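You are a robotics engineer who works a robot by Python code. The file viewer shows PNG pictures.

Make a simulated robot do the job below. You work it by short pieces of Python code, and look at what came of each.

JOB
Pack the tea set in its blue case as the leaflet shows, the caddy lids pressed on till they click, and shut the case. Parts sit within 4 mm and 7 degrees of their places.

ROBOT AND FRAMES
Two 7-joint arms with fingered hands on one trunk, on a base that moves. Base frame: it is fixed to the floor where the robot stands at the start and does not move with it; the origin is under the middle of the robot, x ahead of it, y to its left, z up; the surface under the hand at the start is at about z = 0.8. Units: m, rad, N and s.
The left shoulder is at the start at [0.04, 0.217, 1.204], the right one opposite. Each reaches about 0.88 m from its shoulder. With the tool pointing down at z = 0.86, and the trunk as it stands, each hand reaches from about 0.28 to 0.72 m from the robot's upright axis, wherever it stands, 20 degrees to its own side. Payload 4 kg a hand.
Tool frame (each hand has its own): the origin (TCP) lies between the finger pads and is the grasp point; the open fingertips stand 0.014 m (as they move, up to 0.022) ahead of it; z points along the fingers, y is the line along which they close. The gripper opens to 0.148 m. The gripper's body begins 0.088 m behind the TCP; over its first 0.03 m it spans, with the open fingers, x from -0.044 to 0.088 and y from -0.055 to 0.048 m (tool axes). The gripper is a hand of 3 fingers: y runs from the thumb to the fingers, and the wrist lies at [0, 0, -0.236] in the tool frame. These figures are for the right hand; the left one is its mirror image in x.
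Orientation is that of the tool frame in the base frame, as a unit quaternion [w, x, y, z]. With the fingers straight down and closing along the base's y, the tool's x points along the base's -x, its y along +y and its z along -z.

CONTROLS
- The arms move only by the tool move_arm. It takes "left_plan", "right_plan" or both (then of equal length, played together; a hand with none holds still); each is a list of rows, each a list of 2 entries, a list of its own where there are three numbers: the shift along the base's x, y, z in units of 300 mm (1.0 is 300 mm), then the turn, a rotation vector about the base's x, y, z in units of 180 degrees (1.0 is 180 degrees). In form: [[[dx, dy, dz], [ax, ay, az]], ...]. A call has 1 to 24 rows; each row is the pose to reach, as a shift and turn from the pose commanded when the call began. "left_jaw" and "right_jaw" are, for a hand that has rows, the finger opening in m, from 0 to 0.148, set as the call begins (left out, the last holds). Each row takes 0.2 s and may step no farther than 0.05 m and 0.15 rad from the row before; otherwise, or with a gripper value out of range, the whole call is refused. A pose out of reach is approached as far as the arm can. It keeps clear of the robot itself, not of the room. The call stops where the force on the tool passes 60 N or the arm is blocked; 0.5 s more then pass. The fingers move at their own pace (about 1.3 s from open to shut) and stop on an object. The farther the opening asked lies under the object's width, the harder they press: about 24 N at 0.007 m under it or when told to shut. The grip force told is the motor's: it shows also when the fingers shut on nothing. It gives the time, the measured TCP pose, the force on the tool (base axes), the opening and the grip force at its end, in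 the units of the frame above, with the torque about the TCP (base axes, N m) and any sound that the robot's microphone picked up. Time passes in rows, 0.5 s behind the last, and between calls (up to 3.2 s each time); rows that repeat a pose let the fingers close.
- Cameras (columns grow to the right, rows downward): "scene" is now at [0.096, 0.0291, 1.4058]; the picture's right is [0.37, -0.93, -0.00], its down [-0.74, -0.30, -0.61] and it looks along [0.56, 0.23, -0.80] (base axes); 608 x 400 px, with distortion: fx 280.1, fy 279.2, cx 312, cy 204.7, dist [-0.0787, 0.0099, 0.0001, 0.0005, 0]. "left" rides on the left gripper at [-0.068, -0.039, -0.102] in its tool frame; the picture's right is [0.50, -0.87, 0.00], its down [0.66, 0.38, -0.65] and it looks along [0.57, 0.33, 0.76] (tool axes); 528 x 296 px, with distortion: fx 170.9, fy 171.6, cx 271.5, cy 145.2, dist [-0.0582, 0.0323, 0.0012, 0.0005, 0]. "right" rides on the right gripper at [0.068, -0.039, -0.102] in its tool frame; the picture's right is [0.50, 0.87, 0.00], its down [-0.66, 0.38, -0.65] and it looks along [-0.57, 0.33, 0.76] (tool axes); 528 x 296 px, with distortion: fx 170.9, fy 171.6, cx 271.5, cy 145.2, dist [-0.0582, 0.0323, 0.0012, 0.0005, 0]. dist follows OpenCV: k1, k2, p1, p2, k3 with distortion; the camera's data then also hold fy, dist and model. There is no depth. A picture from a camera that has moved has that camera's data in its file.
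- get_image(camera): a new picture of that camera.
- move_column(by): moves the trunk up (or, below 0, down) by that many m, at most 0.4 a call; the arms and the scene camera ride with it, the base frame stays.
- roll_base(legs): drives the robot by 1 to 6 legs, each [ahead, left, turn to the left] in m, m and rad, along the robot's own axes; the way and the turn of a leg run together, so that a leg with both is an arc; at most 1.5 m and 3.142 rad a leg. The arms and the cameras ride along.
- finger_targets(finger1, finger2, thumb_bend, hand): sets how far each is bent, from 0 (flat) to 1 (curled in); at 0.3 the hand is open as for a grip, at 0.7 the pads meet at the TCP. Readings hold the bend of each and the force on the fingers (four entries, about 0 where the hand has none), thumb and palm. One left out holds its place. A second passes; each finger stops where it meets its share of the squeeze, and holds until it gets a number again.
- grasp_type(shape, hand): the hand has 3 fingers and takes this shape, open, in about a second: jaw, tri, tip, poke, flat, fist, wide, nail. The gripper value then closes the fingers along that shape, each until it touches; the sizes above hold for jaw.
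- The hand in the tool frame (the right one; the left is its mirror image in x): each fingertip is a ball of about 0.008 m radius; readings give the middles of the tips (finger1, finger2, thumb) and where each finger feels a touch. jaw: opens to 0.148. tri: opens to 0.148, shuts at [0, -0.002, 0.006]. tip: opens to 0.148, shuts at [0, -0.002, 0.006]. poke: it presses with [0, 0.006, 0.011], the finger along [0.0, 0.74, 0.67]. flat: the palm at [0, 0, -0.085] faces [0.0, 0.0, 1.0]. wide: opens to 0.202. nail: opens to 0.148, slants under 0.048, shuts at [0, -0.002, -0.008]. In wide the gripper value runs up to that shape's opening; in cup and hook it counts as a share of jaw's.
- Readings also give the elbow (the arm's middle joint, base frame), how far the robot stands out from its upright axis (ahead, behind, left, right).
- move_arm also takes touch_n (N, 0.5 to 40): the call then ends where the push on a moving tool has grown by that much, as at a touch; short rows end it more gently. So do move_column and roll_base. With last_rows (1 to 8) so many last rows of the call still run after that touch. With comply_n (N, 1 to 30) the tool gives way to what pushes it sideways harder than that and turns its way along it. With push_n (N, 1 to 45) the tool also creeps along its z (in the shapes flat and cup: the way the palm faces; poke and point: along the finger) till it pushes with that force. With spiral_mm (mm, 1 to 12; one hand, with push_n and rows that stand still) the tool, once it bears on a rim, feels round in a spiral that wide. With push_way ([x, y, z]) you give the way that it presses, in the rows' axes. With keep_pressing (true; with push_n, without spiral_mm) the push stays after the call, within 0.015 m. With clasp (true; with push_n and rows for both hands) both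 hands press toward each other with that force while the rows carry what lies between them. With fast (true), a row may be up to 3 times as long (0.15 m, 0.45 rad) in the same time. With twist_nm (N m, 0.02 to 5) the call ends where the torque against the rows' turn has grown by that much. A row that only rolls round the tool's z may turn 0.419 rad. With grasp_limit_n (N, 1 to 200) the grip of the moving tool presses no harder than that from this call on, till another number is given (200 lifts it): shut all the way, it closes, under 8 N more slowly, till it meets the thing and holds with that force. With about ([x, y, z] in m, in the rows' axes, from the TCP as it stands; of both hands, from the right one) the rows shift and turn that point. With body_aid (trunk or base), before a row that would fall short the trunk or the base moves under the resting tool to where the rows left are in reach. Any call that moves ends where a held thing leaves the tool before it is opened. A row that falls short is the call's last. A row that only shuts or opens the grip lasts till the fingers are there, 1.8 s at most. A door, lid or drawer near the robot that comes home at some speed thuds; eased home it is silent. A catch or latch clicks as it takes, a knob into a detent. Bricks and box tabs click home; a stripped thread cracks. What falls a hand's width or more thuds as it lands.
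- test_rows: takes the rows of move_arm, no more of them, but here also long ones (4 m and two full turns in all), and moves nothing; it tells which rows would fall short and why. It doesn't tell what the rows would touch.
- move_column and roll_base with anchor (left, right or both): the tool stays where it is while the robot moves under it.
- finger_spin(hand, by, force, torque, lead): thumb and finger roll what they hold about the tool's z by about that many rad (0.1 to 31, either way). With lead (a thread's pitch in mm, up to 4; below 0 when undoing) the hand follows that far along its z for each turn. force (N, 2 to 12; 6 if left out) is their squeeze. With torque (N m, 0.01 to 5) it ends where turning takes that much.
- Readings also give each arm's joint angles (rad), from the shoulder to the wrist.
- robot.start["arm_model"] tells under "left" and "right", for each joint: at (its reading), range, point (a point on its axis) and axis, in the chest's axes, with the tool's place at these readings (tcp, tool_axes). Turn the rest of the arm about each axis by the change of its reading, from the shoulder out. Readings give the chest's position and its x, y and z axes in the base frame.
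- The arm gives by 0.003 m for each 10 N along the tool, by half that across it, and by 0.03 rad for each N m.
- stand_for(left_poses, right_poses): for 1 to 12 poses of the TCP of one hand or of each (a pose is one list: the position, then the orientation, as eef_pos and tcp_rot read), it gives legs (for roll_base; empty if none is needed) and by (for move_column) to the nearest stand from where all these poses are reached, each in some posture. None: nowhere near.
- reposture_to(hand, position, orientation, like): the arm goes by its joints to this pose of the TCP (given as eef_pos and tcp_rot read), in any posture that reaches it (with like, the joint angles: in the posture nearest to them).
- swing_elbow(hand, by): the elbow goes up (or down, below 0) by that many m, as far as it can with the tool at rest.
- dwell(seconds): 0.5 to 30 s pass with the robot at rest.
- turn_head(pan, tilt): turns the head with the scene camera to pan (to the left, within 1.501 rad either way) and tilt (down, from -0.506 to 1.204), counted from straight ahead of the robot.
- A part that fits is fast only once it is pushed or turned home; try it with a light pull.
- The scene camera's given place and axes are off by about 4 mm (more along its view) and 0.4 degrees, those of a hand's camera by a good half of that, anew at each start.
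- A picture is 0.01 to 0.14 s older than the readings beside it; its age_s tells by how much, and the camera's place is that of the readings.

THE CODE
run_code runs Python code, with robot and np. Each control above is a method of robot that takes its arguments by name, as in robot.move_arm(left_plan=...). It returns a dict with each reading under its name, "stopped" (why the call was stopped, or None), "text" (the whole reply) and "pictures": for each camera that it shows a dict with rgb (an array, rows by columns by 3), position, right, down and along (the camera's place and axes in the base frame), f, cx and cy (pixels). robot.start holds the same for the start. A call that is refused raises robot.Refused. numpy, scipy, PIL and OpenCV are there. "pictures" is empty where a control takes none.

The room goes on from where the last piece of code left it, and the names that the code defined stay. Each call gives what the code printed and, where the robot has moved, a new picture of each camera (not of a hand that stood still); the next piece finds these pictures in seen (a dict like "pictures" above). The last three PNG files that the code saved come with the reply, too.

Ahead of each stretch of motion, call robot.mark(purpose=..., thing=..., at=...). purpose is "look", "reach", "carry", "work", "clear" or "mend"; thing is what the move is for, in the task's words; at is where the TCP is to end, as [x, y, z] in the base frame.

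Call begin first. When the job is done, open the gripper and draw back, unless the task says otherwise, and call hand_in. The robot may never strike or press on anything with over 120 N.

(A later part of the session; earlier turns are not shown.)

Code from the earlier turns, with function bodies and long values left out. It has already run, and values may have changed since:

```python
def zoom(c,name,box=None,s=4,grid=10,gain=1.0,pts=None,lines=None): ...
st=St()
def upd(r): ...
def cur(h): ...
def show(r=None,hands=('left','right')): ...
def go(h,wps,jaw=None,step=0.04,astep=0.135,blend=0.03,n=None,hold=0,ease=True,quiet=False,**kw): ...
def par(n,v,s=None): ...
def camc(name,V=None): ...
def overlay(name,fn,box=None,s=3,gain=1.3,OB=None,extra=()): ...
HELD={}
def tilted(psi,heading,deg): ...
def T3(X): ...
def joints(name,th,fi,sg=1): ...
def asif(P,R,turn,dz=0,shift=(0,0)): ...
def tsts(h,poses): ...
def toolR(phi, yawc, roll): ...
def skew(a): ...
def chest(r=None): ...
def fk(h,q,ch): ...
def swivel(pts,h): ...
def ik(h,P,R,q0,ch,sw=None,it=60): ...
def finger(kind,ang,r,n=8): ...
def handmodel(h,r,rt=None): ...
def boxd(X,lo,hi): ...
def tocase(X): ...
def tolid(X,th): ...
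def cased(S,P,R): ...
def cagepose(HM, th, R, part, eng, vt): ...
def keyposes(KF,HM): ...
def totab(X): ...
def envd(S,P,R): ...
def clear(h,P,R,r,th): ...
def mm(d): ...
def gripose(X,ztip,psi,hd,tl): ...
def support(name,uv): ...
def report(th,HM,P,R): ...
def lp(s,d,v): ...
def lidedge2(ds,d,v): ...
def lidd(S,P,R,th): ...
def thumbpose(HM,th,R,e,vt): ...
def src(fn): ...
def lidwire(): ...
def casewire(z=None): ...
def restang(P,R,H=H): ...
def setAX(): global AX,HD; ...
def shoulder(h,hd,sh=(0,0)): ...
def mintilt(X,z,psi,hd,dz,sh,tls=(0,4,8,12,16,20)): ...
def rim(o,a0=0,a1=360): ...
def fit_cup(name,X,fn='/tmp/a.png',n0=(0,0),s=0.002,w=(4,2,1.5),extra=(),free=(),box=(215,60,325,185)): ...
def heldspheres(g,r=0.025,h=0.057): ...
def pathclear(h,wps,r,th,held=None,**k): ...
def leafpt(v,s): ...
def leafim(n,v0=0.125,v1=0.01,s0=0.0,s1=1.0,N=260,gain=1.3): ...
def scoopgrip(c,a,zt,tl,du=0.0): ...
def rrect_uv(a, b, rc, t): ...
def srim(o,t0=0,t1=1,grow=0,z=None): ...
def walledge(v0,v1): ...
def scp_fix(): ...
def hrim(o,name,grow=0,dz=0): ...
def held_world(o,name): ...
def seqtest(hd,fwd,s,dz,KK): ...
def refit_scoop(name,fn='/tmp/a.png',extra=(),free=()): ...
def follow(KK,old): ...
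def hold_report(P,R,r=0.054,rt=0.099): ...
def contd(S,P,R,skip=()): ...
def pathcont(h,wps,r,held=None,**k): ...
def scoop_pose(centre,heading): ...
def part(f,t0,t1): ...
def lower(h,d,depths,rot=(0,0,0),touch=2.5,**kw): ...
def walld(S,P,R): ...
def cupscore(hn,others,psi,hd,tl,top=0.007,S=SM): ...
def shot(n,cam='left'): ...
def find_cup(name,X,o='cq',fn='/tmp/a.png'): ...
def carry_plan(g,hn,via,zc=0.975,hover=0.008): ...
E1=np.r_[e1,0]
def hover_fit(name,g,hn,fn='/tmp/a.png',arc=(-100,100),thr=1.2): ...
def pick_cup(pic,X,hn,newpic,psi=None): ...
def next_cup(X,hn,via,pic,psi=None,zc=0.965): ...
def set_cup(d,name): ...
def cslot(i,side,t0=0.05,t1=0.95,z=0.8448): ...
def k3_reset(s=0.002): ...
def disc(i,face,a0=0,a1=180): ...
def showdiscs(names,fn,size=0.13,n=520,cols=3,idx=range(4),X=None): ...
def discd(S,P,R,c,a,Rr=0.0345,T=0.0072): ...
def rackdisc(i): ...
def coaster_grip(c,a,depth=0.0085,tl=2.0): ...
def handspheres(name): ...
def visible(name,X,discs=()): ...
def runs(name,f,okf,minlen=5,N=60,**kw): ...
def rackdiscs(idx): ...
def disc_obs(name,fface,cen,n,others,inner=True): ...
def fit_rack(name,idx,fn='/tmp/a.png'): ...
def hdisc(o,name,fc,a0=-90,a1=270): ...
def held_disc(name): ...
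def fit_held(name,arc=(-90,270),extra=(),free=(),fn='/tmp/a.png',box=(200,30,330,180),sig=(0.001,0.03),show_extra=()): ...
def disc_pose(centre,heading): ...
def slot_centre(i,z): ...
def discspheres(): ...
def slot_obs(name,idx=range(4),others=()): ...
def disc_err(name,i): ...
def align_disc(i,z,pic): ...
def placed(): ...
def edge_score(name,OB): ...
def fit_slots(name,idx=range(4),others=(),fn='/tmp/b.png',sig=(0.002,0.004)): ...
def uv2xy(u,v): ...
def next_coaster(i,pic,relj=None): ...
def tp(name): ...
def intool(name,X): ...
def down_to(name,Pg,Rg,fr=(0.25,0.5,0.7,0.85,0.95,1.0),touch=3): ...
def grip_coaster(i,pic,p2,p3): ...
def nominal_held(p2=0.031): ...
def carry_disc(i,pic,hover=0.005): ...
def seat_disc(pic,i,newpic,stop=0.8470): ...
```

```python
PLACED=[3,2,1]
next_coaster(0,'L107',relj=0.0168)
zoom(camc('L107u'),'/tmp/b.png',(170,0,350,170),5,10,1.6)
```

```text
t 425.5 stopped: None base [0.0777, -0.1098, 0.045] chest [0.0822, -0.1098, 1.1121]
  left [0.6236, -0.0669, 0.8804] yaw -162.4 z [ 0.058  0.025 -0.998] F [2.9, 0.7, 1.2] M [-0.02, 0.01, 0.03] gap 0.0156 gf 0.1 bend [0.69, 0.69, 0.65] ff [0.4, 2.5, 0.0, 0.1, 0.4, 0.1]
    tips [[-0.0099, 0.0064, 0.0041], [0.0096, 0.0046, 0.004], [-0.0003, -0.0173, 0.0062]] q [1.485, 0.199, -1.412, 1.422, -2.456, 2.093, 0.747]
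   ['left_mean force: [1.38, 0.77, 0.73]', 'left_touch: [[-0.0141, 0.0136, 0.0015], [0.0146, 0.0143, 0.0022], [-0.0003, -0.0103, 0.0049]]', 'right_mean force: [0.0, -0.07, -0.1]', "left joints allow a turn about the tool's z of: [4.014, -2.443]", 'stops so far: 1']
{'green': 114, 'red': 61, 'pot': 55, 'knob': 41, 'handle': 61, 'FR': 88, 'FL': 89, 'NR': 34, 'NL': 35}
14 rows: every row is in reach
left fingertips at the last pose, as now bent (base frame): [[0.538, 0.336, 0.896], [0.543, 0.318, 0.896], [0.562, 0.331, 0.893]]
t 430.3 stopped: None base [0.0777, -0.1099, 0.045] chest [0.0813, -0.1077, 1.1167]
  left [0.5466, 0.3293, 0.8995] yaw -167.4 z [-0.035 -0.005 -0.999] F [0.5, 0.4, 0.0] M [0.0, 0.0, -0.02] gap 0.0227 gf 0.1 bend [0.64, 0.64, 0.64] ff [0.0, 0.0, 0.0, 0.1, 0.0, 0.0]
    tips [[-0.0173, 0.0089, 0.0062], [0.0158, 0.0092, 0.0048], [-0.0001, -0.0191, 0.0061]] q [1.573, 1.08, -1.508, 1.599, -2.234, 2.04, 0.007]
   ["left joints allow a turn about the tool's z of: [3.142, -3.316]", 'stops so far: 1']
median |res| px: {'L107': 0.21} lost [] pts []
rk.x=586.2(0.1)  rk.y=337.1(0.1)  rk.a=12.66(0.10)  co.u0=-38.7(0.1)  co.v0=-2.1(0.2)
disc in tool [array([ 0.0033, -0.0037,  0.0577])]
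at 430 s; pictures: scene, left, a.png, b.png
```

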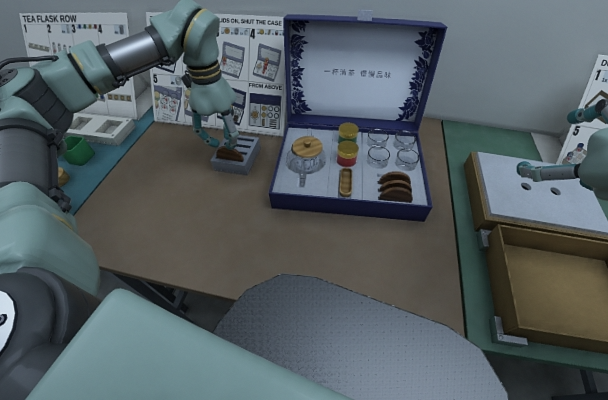

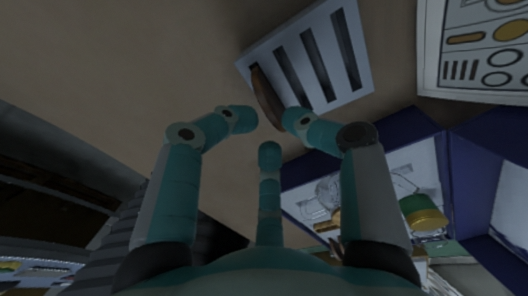

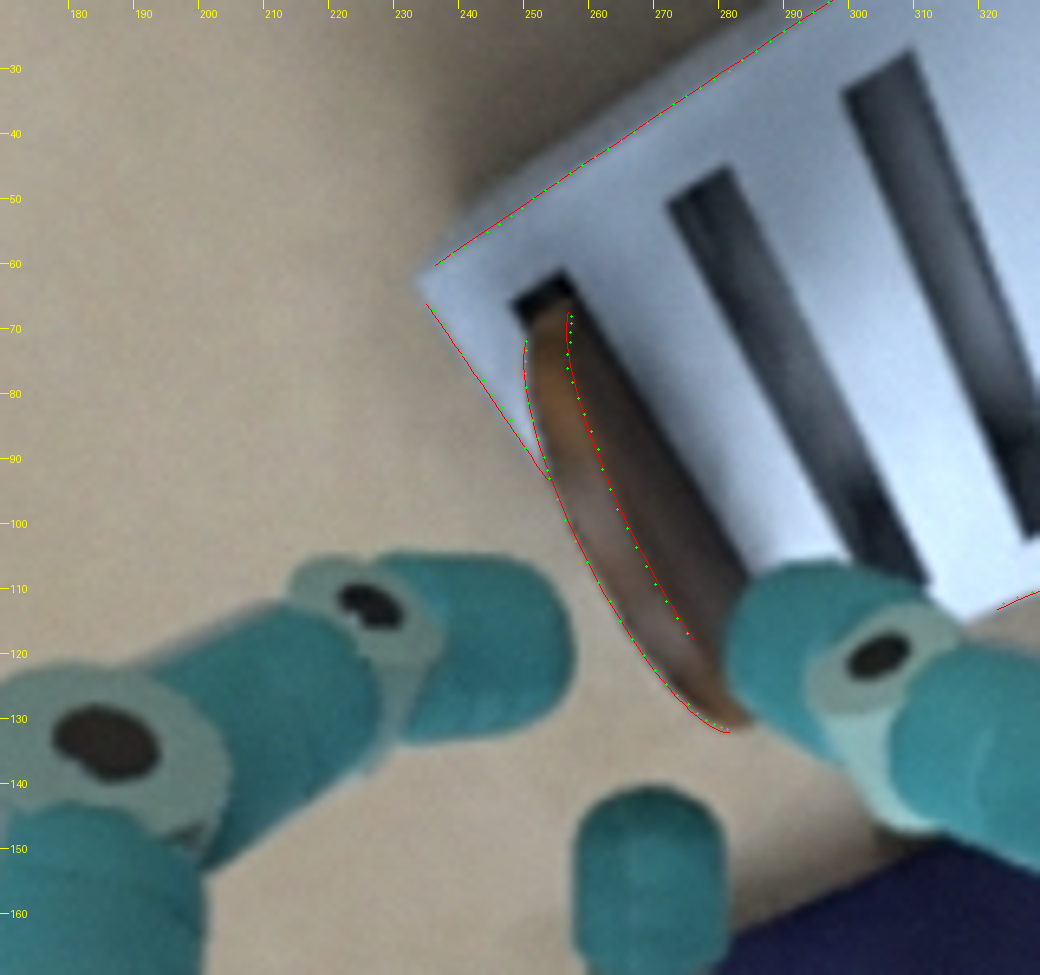

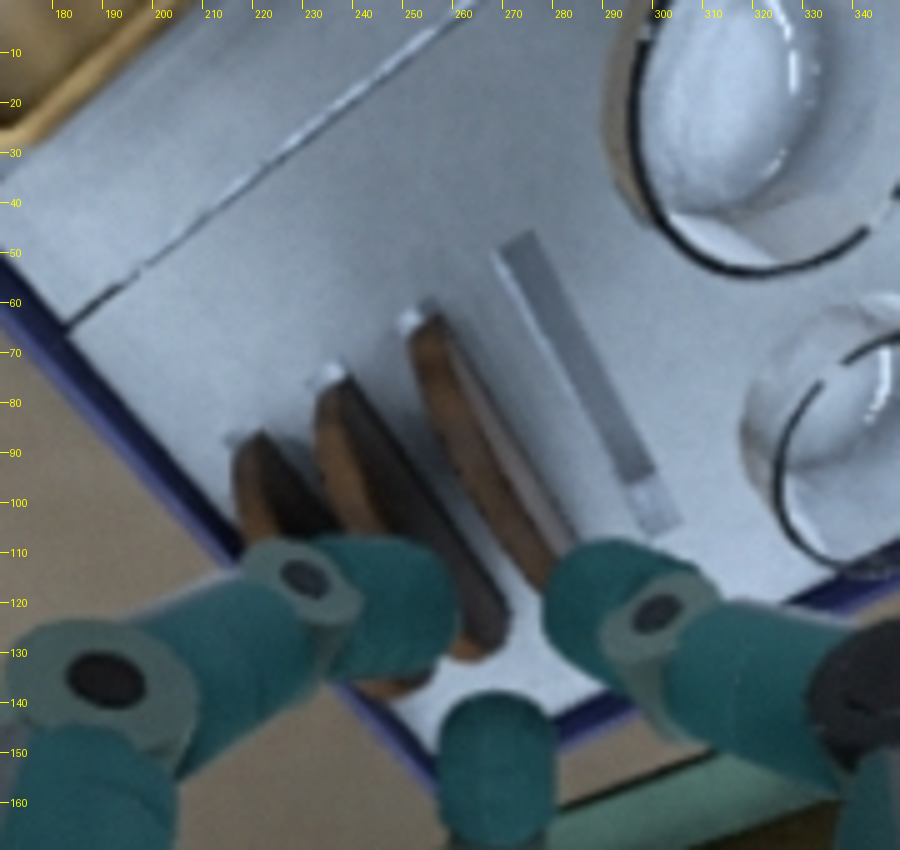

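```python
if grip_coaster(0,'L107','L108','L109'):
    if st.r['left_finger_gap']>0.004 and st.r['left_finger forces'][4]>2:
        Rt_=tilted(180-0.1,0,4.0);HELD['hc']=('left',Rt_.inv().as_matrix())
        for i_,v_ in enumerate((0.0,-0.0049,0.0311)): par(f'hc.p{i_}',v_,0.001);par(f'hc.r{i_}',0,0.03)
        par('k3.x',0.6829,0.002);par('k3.y',-0.0459,0.002);par('k3.a',np.radians(18.15),0.004)
        carry_disc(0,'L110')
```

```text
d [-0.001  -0.0018 -0.0256] None [-0.4, 0.2, -0.1] [0.0, 0.0, 0.1, 0.1, 0.0, 0.1]
median |res| px: {'L108': 0.28} lost [] pts []
rk.x=585.3(0.1)  rk.y=337.4(0.1)  rk.a=12.56(0.08)  co.u0=-37.9(0.1)  co.v0=-1.3(0.1)
top in tool [-0.0013 -0.0034 -0.0025]
t 433.0 stopped: None base [0.0777, -0.1099, 0.045] chest [0.0813, -0.1077, 1.1167]
  left [0.5465, 0.3254, 0.8756] yaw -167.4 z [-0.035 -0.005 -0.999] F [-0.7, -0.1, -0.1] M [-0.03, 0.01, -0.01] gap 0.0107 gf 6.4 bend [0.66, 0.69, 0.66] ff [0.2, 1.3, 0.0, 0.0, 1.5, 0.0]
    tips [[-0.0133, 0.0073, 0.0066], [0.0081, 0.0064, 0.007], [-0.0003, -0.0146, 0.0059]] q [1.51, 1.082, -1.496, 1.609, -2.231, 1.977, 0.047]
   ['left_mean force: [-0.06, 0.09, 0.23]', 'left_touch: [-, [0.0077, -0.0008, 0.0076], [-0.001, -0.0086, 0.0065]]', 'right_mean force: [0.1, -0.18, -0.2]', "left joints allow a turn about the tool's z of: [3.142, -3.316]", 'stops so far: 1']
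median |res| px: {'L109': 0.18} lost [] pts []
hc.p0=-1.5(0.5)  hc.r0=0.00(0.06)  hc.p1=-5.6(0.5)  hc.r1=1.12(0.61)  hc.p2=32.4(0.8)  hc.r2=0.97(0.45)  co.T=6.6(0.1)  co.R=34.1(0.2)
disc [0.5495 0.3282 0.8411] yaw 13.5 lean -1.1 in tool [-0.0015 -0.0056  0.0324]
at 433 s; pictures: scene, left, b.png, a.png
```

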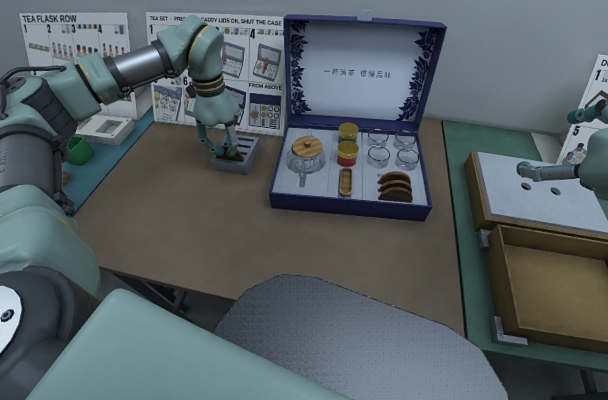

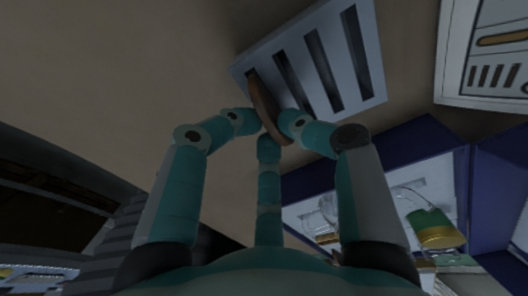

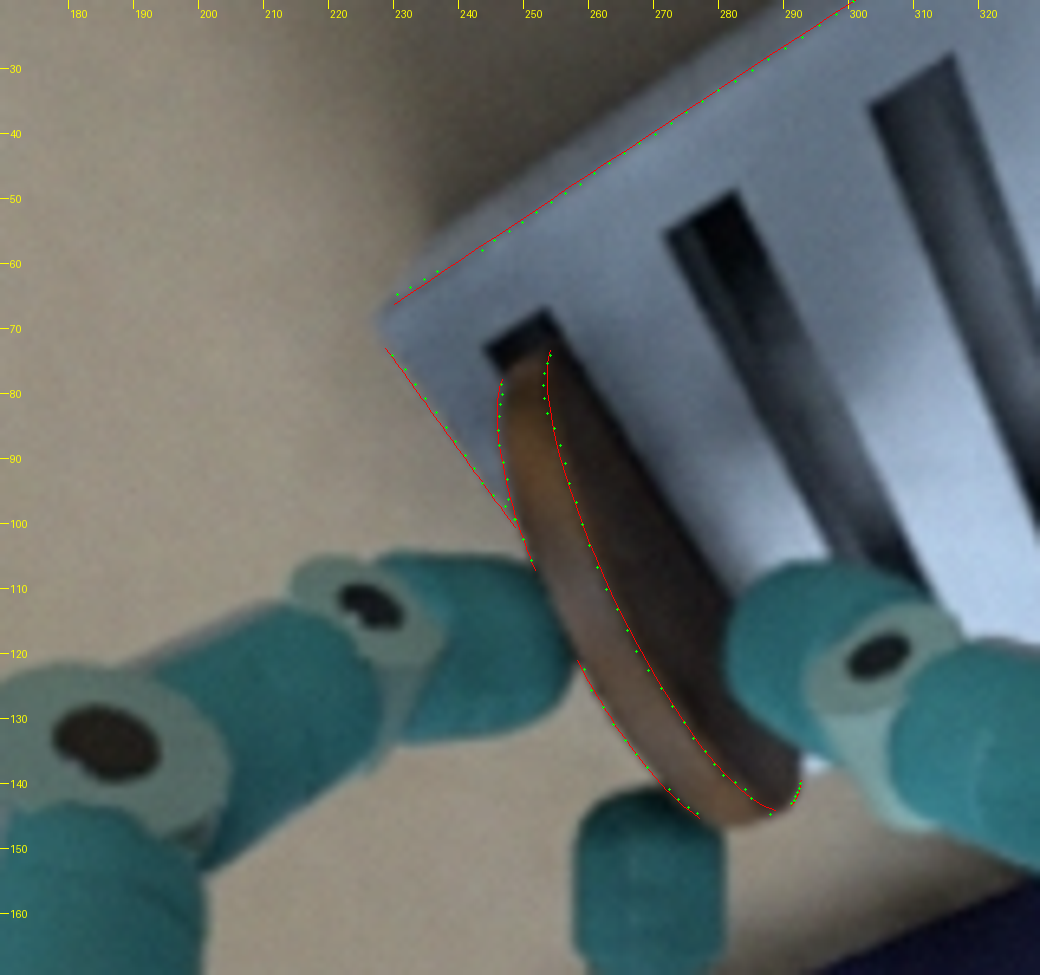

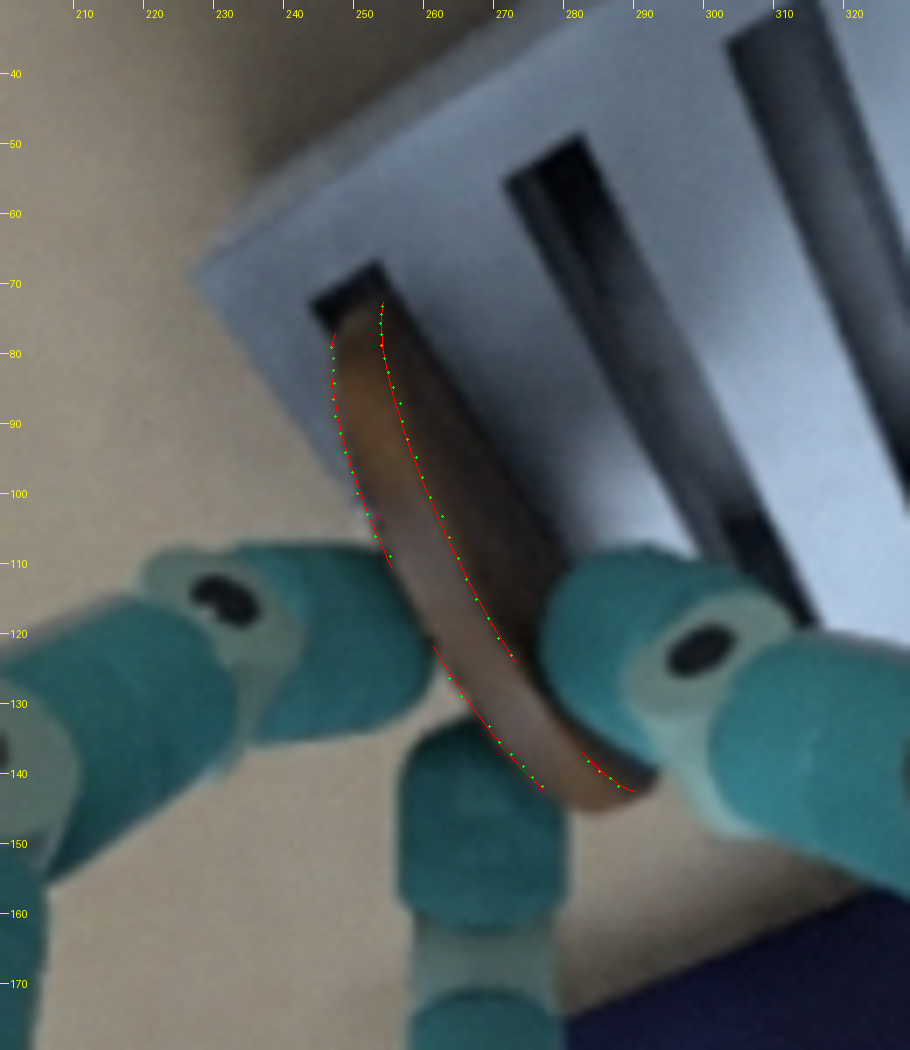

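```python
r=upd(robot.dwell(seconds=0.8));show(r,('left',))
```

```text
t 433.8 stopped: None base [0.0777, -0.1099, 0.045] chest [0.0813, -0.1077, 1.1167]
  left [0.5466, 0.3255, 0.8754] yaw -167.4 z [-0.032 -0.005 -0.999] F [0.7, 0.2, 1.0] M [-0.02, 0.0, 0.03] gap 0.0084 gf 5.9 bend [0.7, 0.7, 0.67] ff [3.5, 4.5, 0.0, 0.1, 7.0, 0.0]
    tips [[-0.0075, 0.0056, 0.0044], [0.0067, 0.0059, 0.0051], [-0.0001, -0.0139, 0.0065]] q [1.51, 1.082, -1.496, 1.609, -2.231, 1.976, 0.047]
   ['left_mean force: [0.27, 0.14, 0.18]', 'left_touch: [[-0.0076, 0.0014, 0.0052], [0.006, 0.0009, 0.0046], [0.0003, -0.0079, 0.0056]]', 'right_mean force: [-0.33, -0.21, 0.2]', 'stops so far: 1']
at 434 s; pictures: scene
```

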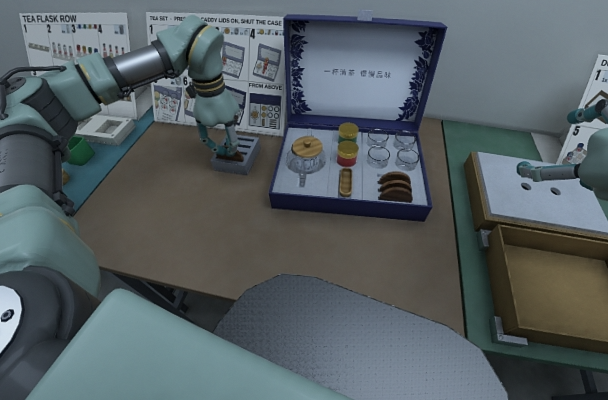

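```python
Rt_=tilted(180-0.1,0,4.0);HELD['hc']=('left',Rt_.inv().as_matrix())
for i_,v_ in enumerate((-0.0008,-0.0042,0.0315)): par(f'hc.p{i_}',v_,0.001);par(f'hc.r{i_}',0,0.03)
par('k3.x',0.6829,0.002);par('k3.y',-0.0459,0.002);par('k3.a',np.radians(18.15),0.004)
carry_disc(0,'L110')
```

```text
{'lid': 126, 'case': 56, 'wall': 269, 'leaf': 131, 'tab': 70, 'hlid': 155, 'hcase': 5, 'hwall': 315, 'hleaf': 140} {'green': 88, 'red': 41, 'pot': 39, 'knob': 32, 'handle': 45, 'FR': 87, 'FL': 87, 'NR': 19, 'NL': 19}
15 rows: every row is in reach
left fingertips at the last pose, as now bent (base frame): [[0.636, -0.053, 0.909], [0.641, -0.068, 0.909], [0.658, -0.055, 0.91]]
t 438.8 stopped: None base [0.0777, -0.1099, 0.045] chest [0.0829, -0.1097, 1.1181]
  left [0.6442, -0.0588, 0.9152] yaw -161.9 z [ 0.063  0.016 -0.998] F [0.5, -1.0, -0.1] M [-0.03, 0.0, -0.02] gap 0.0079 gf 5.9 bend [0.7, 0.7, 0.68] ff [3.8, 4.7, 0.0, 0.0, 8.1, 0.0]
    tips [[-0.0075, 0.0049, 0.0051], [0.0065, 0.0045, 0.0053], [-0.0003, -0.0141, 0.0073]] q [1.555, 0.192, -1.426, 1.33, -2.395, 2.08, 0.684]
   ['left_touch: [[-0.0085, -0.0012, 0.0054], [0.0067, -0.0015, 0.0043], [0.0007, -0.0092, 0.0057]]', "left joints allow a turn about the tool's z of: [3.84, -2.618]", 'stops so far: 1']
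median |res| px: {'L110': 0.15} lost [] pts []
hc.p0=0.4(0.3)  hc.r0=-0.00(0.06)  hc.p1=-3.8(0.3)  hc.r1=1.94(0.13)  hc.p2=31.1(0.9)  hc.r2=-0.58(0.17)  co.T=7.3(0.1)  co.R=34.0(0.2)
disc [ 0.6498 -0.0578  0.8834] yaw 17.4 lean -2.1 in tool [ 0.0004 -0.0038  0.0311]
median |res| px: {'L110': 0.17} lost [(1, 'L110')] pts []
k3.x=682.5(0.1)  k3.y=-46.6(0.2)  k3.a=17.96(0.19)
disc-slot: u -0.4 v -0.5 mm, yaw -0.6, lean -2.1, centre z 0.8834
at 439 s; pictures: scene, left, a.png, b.png
```

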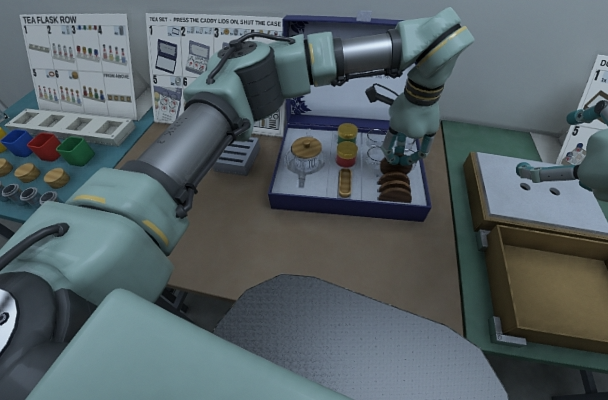

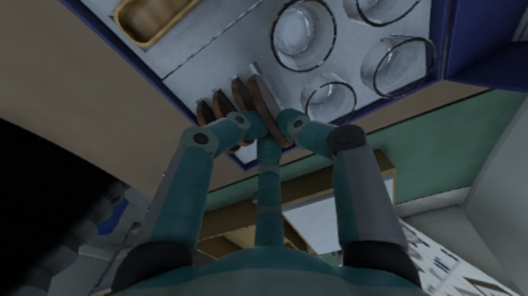

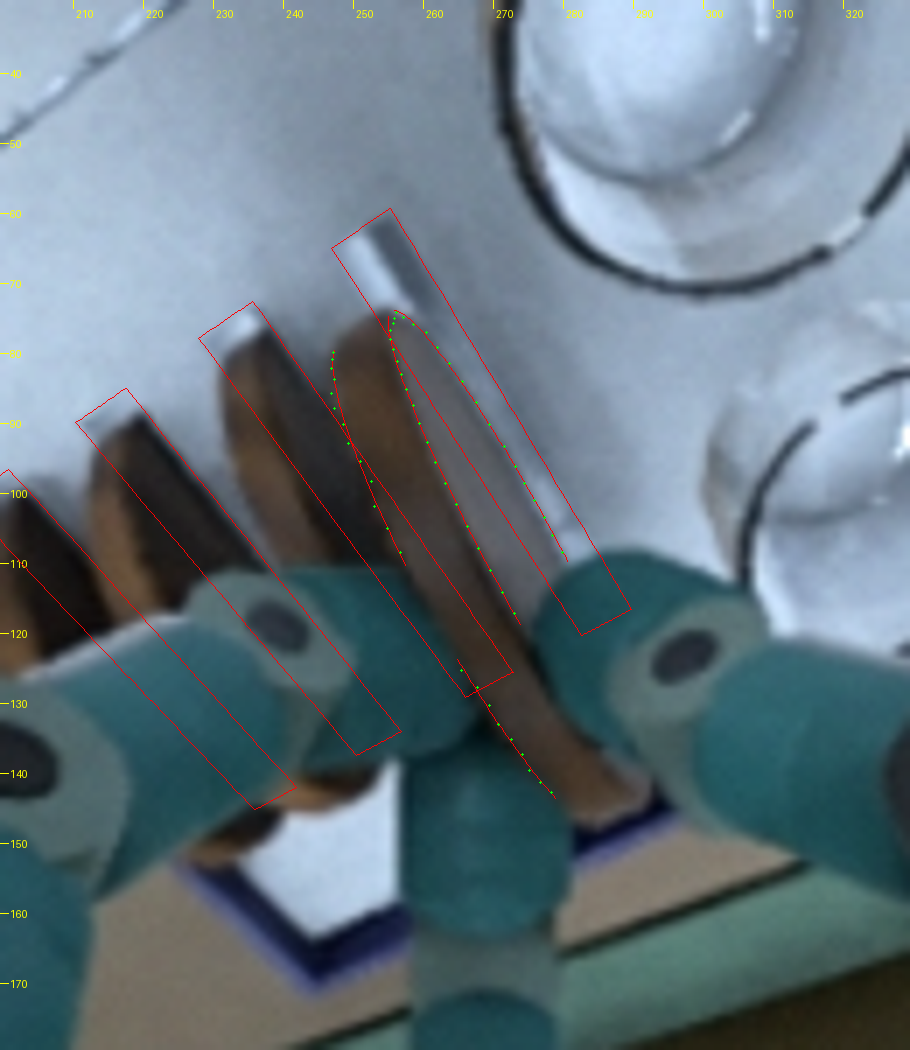

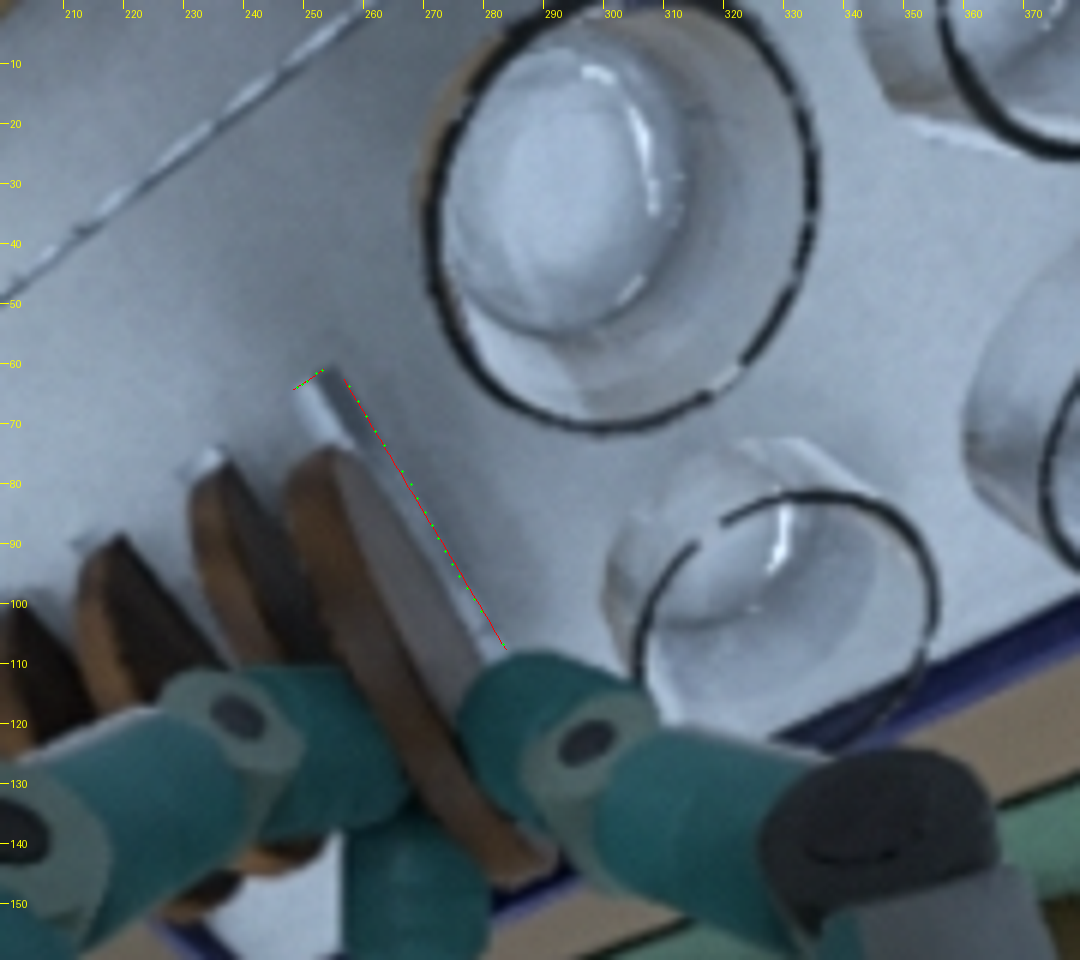

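```python
seat_disc('L110',0,'L111')
```

```text
shift [0.0001 0.0005] lean after -1.1 h 0.0365
t 441.4 stopped: stopped in row 9 (left hand): the force on the tool changed by as much as was asked; the commanded pose now lies on the row's line, as far along as the tool got base [0.0777, -0.1099, 0.045] chest [0.0826, -0.1099, 1.1174]
  left [0.6441, -0.0581, 0.8819] yaw -161.5 z [ 0.08   0.026 -0.996] F [2.8, -0.2, 0.1] M [-0.03, -0.03, 0.03] gap 0.0082 gf 6.2 bend [0.7, 0.7, 0.67] ff [4.0, 7.1, 0.0, 0.1, 6.8, 0.0]
    tips [[-0.0072, 0.0053, 0.0042], [0.0058, 0.0041, 0.0048], [-0.0003, -0.0141, 0.0073]] q [1.487, 0.194, -1.421, 1.351, -2.456, 2.051, 0.721]
   ['left_touch: [[-0.0064, 0.002, 0.0053], [0.0079, 0.0046, 0.0047], [0.0002, -0.0084, 0.0058]]', "left joints allow a turn about the tool's z of: [3.84, -2.443]", 'stops so far: 1', "stopped in row 9 (left hand): the force on the tool changed by as much as was asked; the commanded pose now lies on the row's line, as far along as the tool got"]
median |res| px: {'L111': 0.2} lost [] pts []
hc.p0=0.3(0.4)  hc.r0=0.00(0.06)  hc.p1=-3.6(0.3)  hc.r1=2.24(0.38)  hc.p2=31.0(0.4)  hc.r2=1.15(0.37)  co.T=7.5(0.1)  co.R=34.1(0.2)
disc [ 0.6503 -0.0565  0.8497] yaw 19.7 lean -1.5 in tool [ 0.0003 -0.0036  0.031 ]
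median |res| px: {'L111': 0.1} lost [] pts []
k3.x=685.8(0.6)  k3.y=-47.1(1.9)  k3.a=17.96(0.20)
disc-slot: u -2.4 v 2.0 mm, yaw 1.8, lean -1.5, centre z 0.8497
at 441 s; pictures: scene, left, a.png, b.png
```

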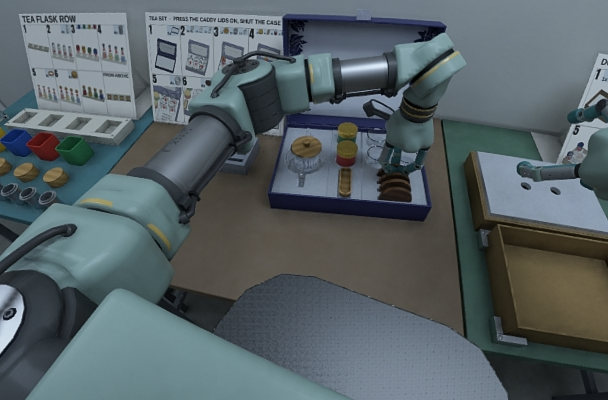

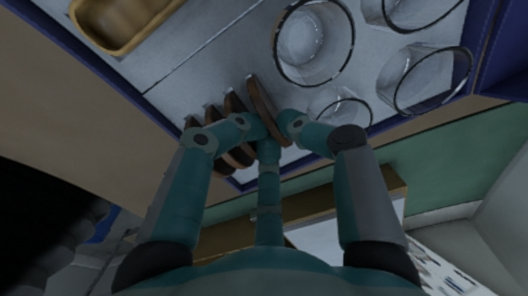

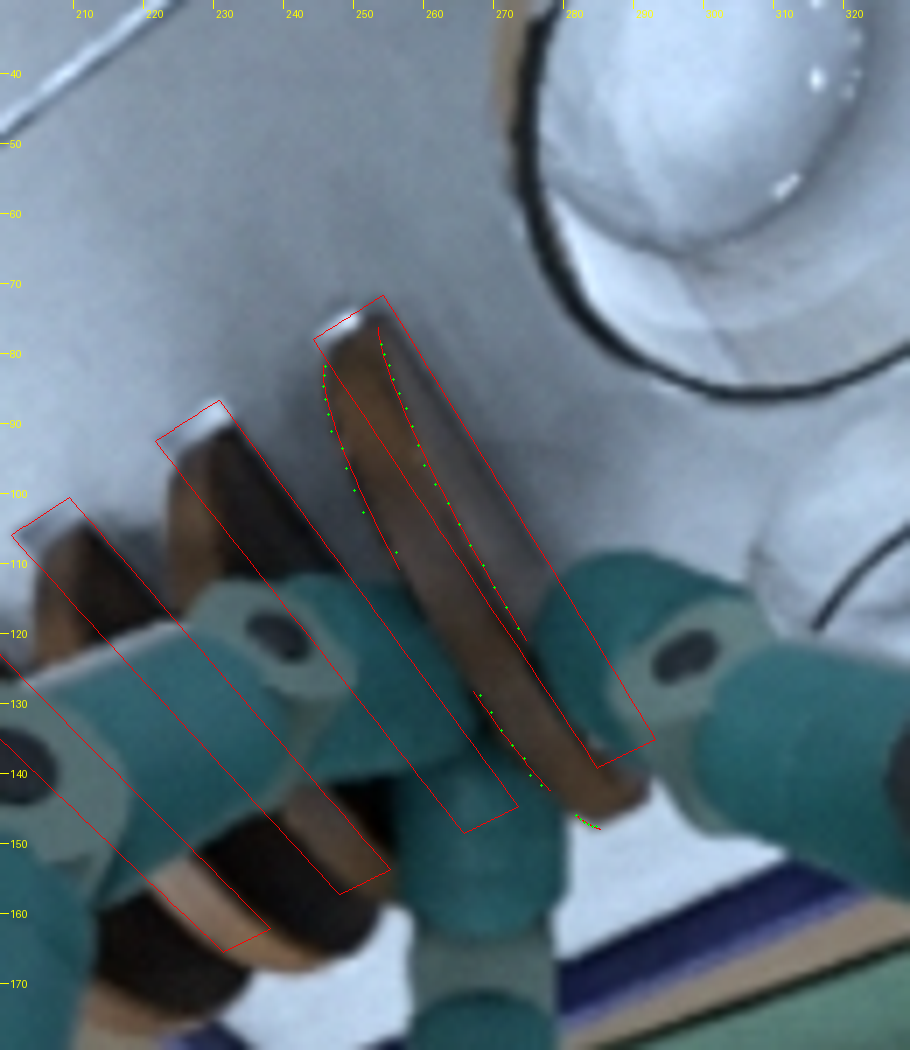

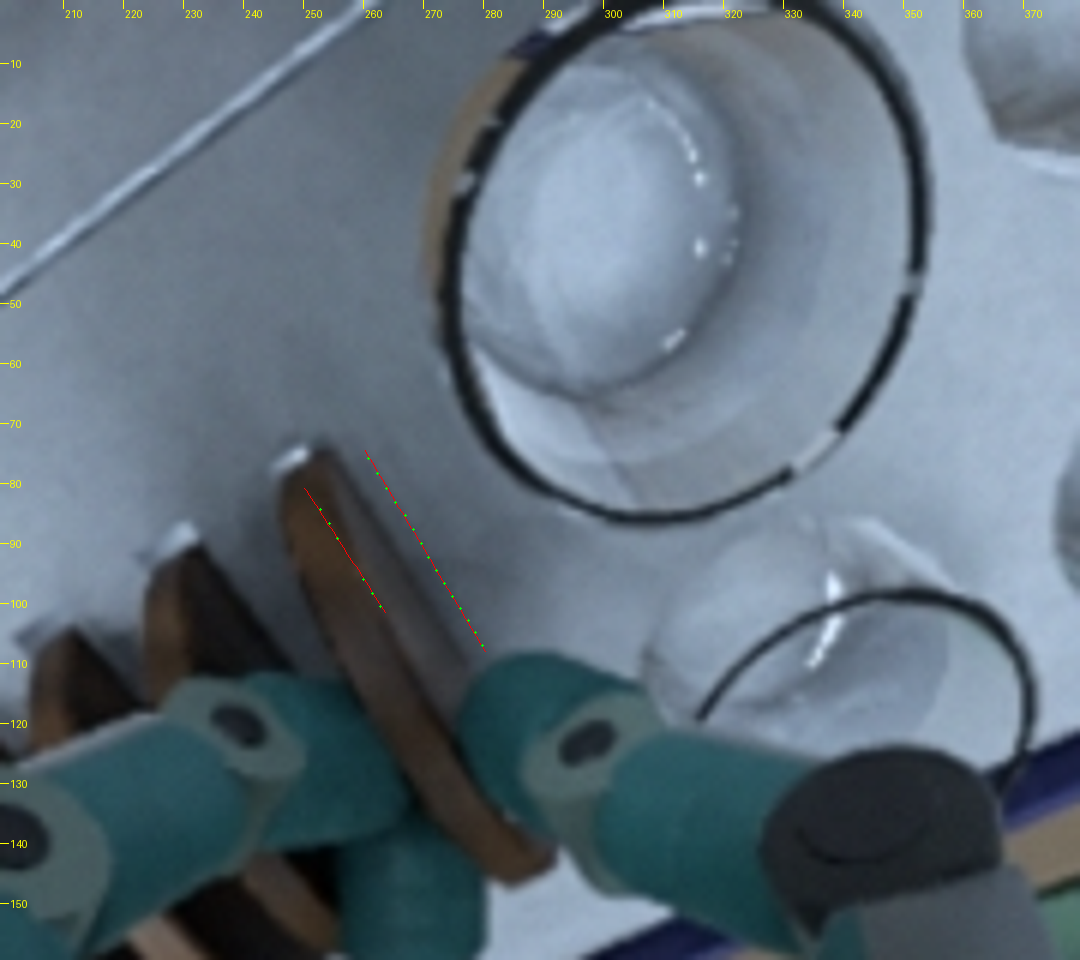

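```python
par('k3.x',0.6829,0.002);par('k3.y',-0.0459,0.002);par('k3.a',np.radians(18.15),0.004)
P0,R0_=cur('left')
robot.mark(purpose='clear',thing='coaster',at=[float(x) for x in P0+[0,0,0.06]])
r=go('left',[(P0+E1*0.001,R0_)],jaw=0.0168,n=1,hold=1)
if np.linalg.norm(r['left_wrist_force'])<5:
    r=go('left',[(P0+E1*0.001+[0,0,0.065],R0_)],step=0.02)
    shot('L112');shot('S47','scene');shot('R38','right')
    zoom(camc('L112'),'/tmp/a.png',(120,0,460,230),4,10,1.5)
    zoom(camc('S47'),'/tmp/b.png',(255,0,465,230),5,10,1.4)
```

```text
t 442.7 stopped: None base [0.0776, -0.1099, 0.045] chest [0.0821, -0.1098, 1.1174]
  left [0.6444, -0.0585, 0.8825] yaw -161.7 z [ 0.08   0.026 -0.996] F [1.1, -0.2, 0.2] M [0.02, -0.01, -0.02] gap 0.0165 gf 0.1 bend [0.68, 0.68, 0.65] ff [0.5, 0.4, 0.0, 0.0, 0.0, 0.2]
    tips [[-0.01, 0.0073, 0.0036], [0.0116, 0.0075, 0.0043], [-0.0007, -0.0172, 0.0062]] q [1.491, 0.192, -1.421, 1.346, -2.454, 2.051, 0.716]
   ['left_touch: [[-0.0141, 0.017, 0.0034], [0.0138, 0.0166, 0.0023], -]', "left joints allow a turn about the tool's z of: [3.84, -2.443]", 'stops so far: 1']
t 444.2 stopped: None base [0.0777, -0.1099, 0.045] chest [0.0827, -0.1091, 1.117]
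  left [0.646, -0.057, 0.9461] yaw -161.7 z [ 0.08   0.026 -0.996] F [-0.1, -1.1, -0.2] M [0.0, 0.0, 0.0] gap 0.015 gf 0.0 bend [0.65, 0.66, 0.66] ff [0.0, 0.1, 0.1, 0.0, 0.0, 0.1]
    tips [[-0.0141, 0.0087, 0.0062], [0.0138, 0.0071, 0.0055], [-0.0007, -0.0172, 0.0062]] q [1.616, 0.188, -1.421, 1.323, -2.388, 2.129, 0.665]
   ["left joints allow a turn about the tool's z of: [3.84, -2.618]", 'stops so far: 1']
at 444 s; pictures: scene, left, a.png, b.png
```

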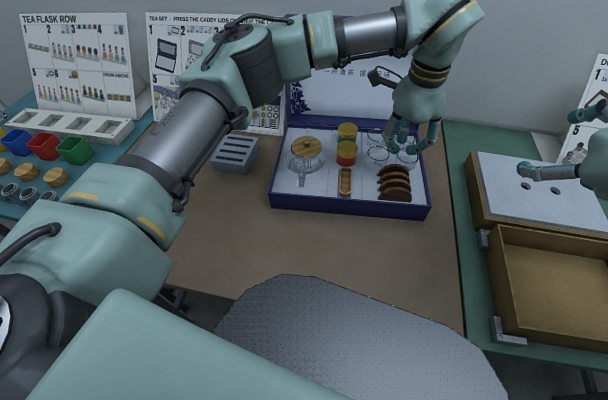

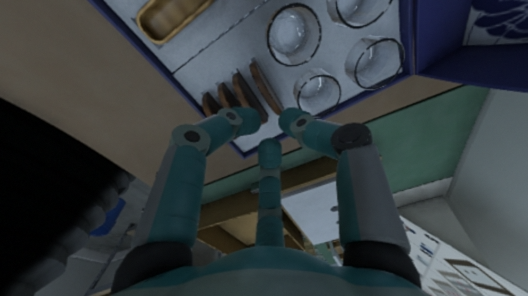

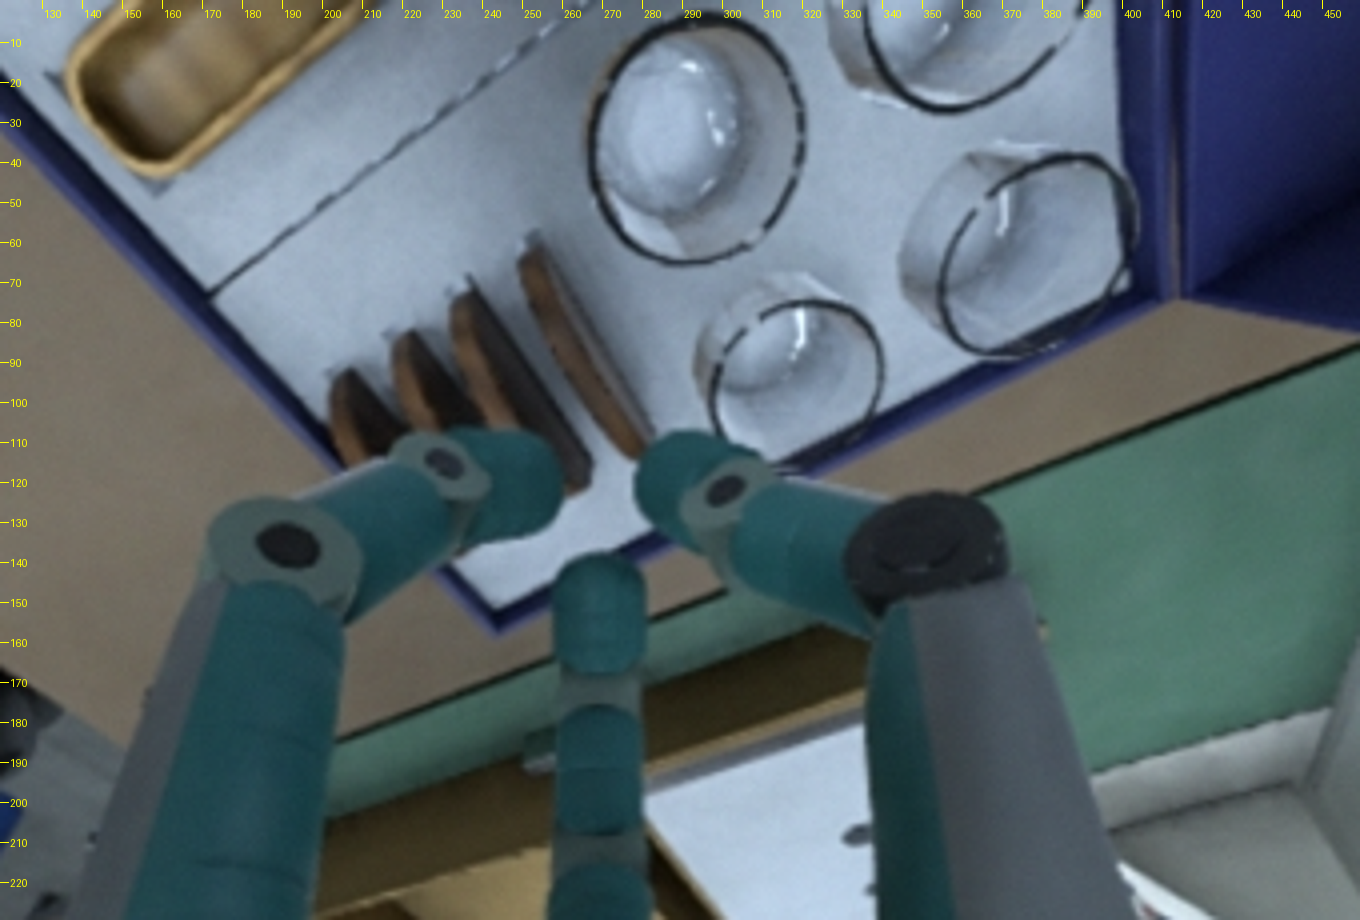

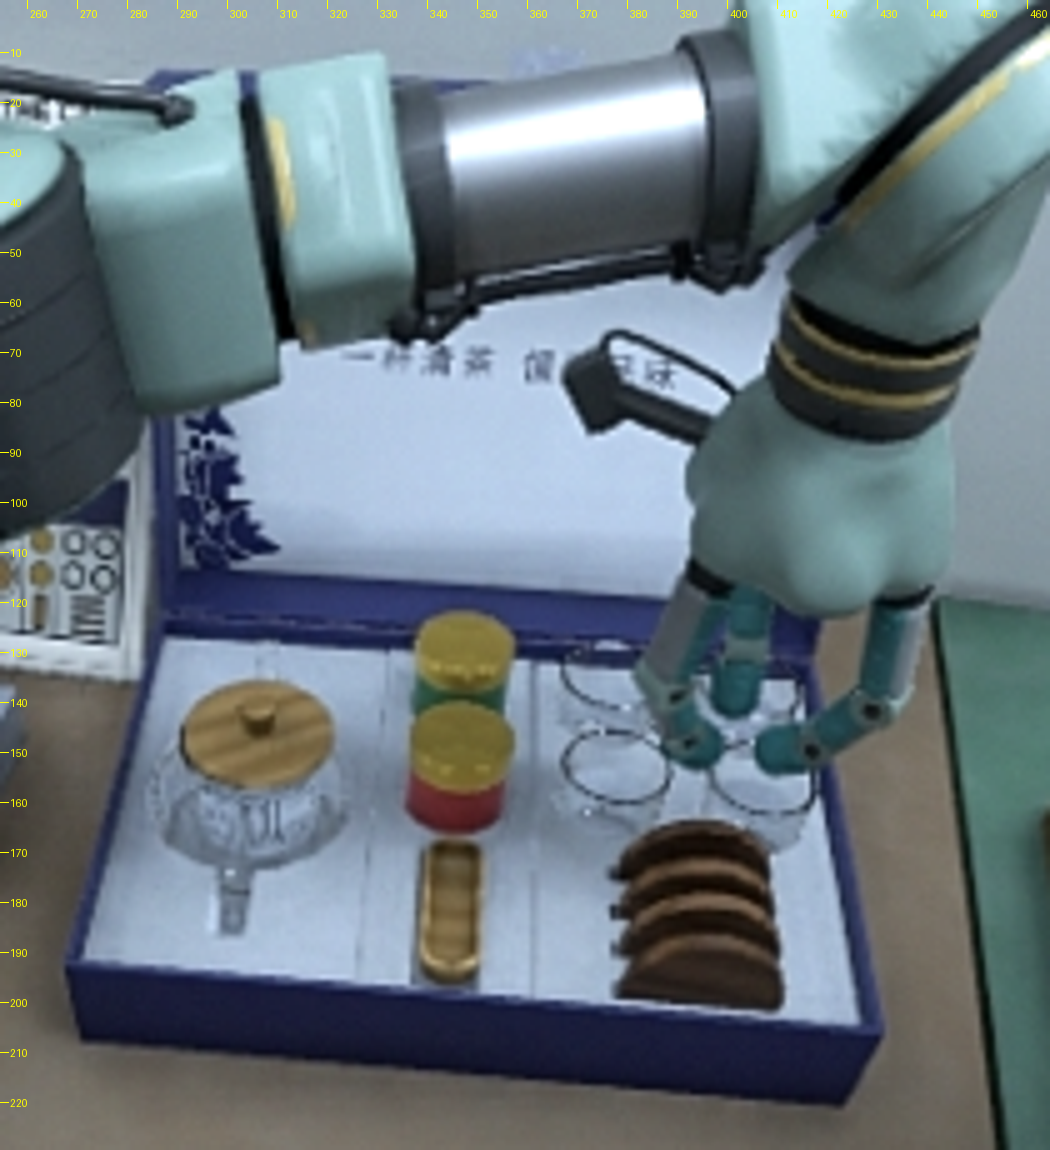

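View /tmp

```text
2.6M	/tmp
764K	/tmp/a.png
772K	/tmp/b.png
460K	/tmp/c.png
580K	/tmp/t.png
```

```python
import inspect
shot('S48','scene')
overlay('S48','/tmp/a.png',(230,20,560,260),s=4,gain=1.2,OB=[],extra=lidwire())
overlay('R38','/tmp/b.png',None,s=2.5,gain=1.2,OB=[],extra=lidwire())
overlay('L112','/tmp/c.png',None,s=2.5,gain=1.2,OB=[],extra=[])
```

```text
at 444 s; pictures: a.png, b.png, c.png
```

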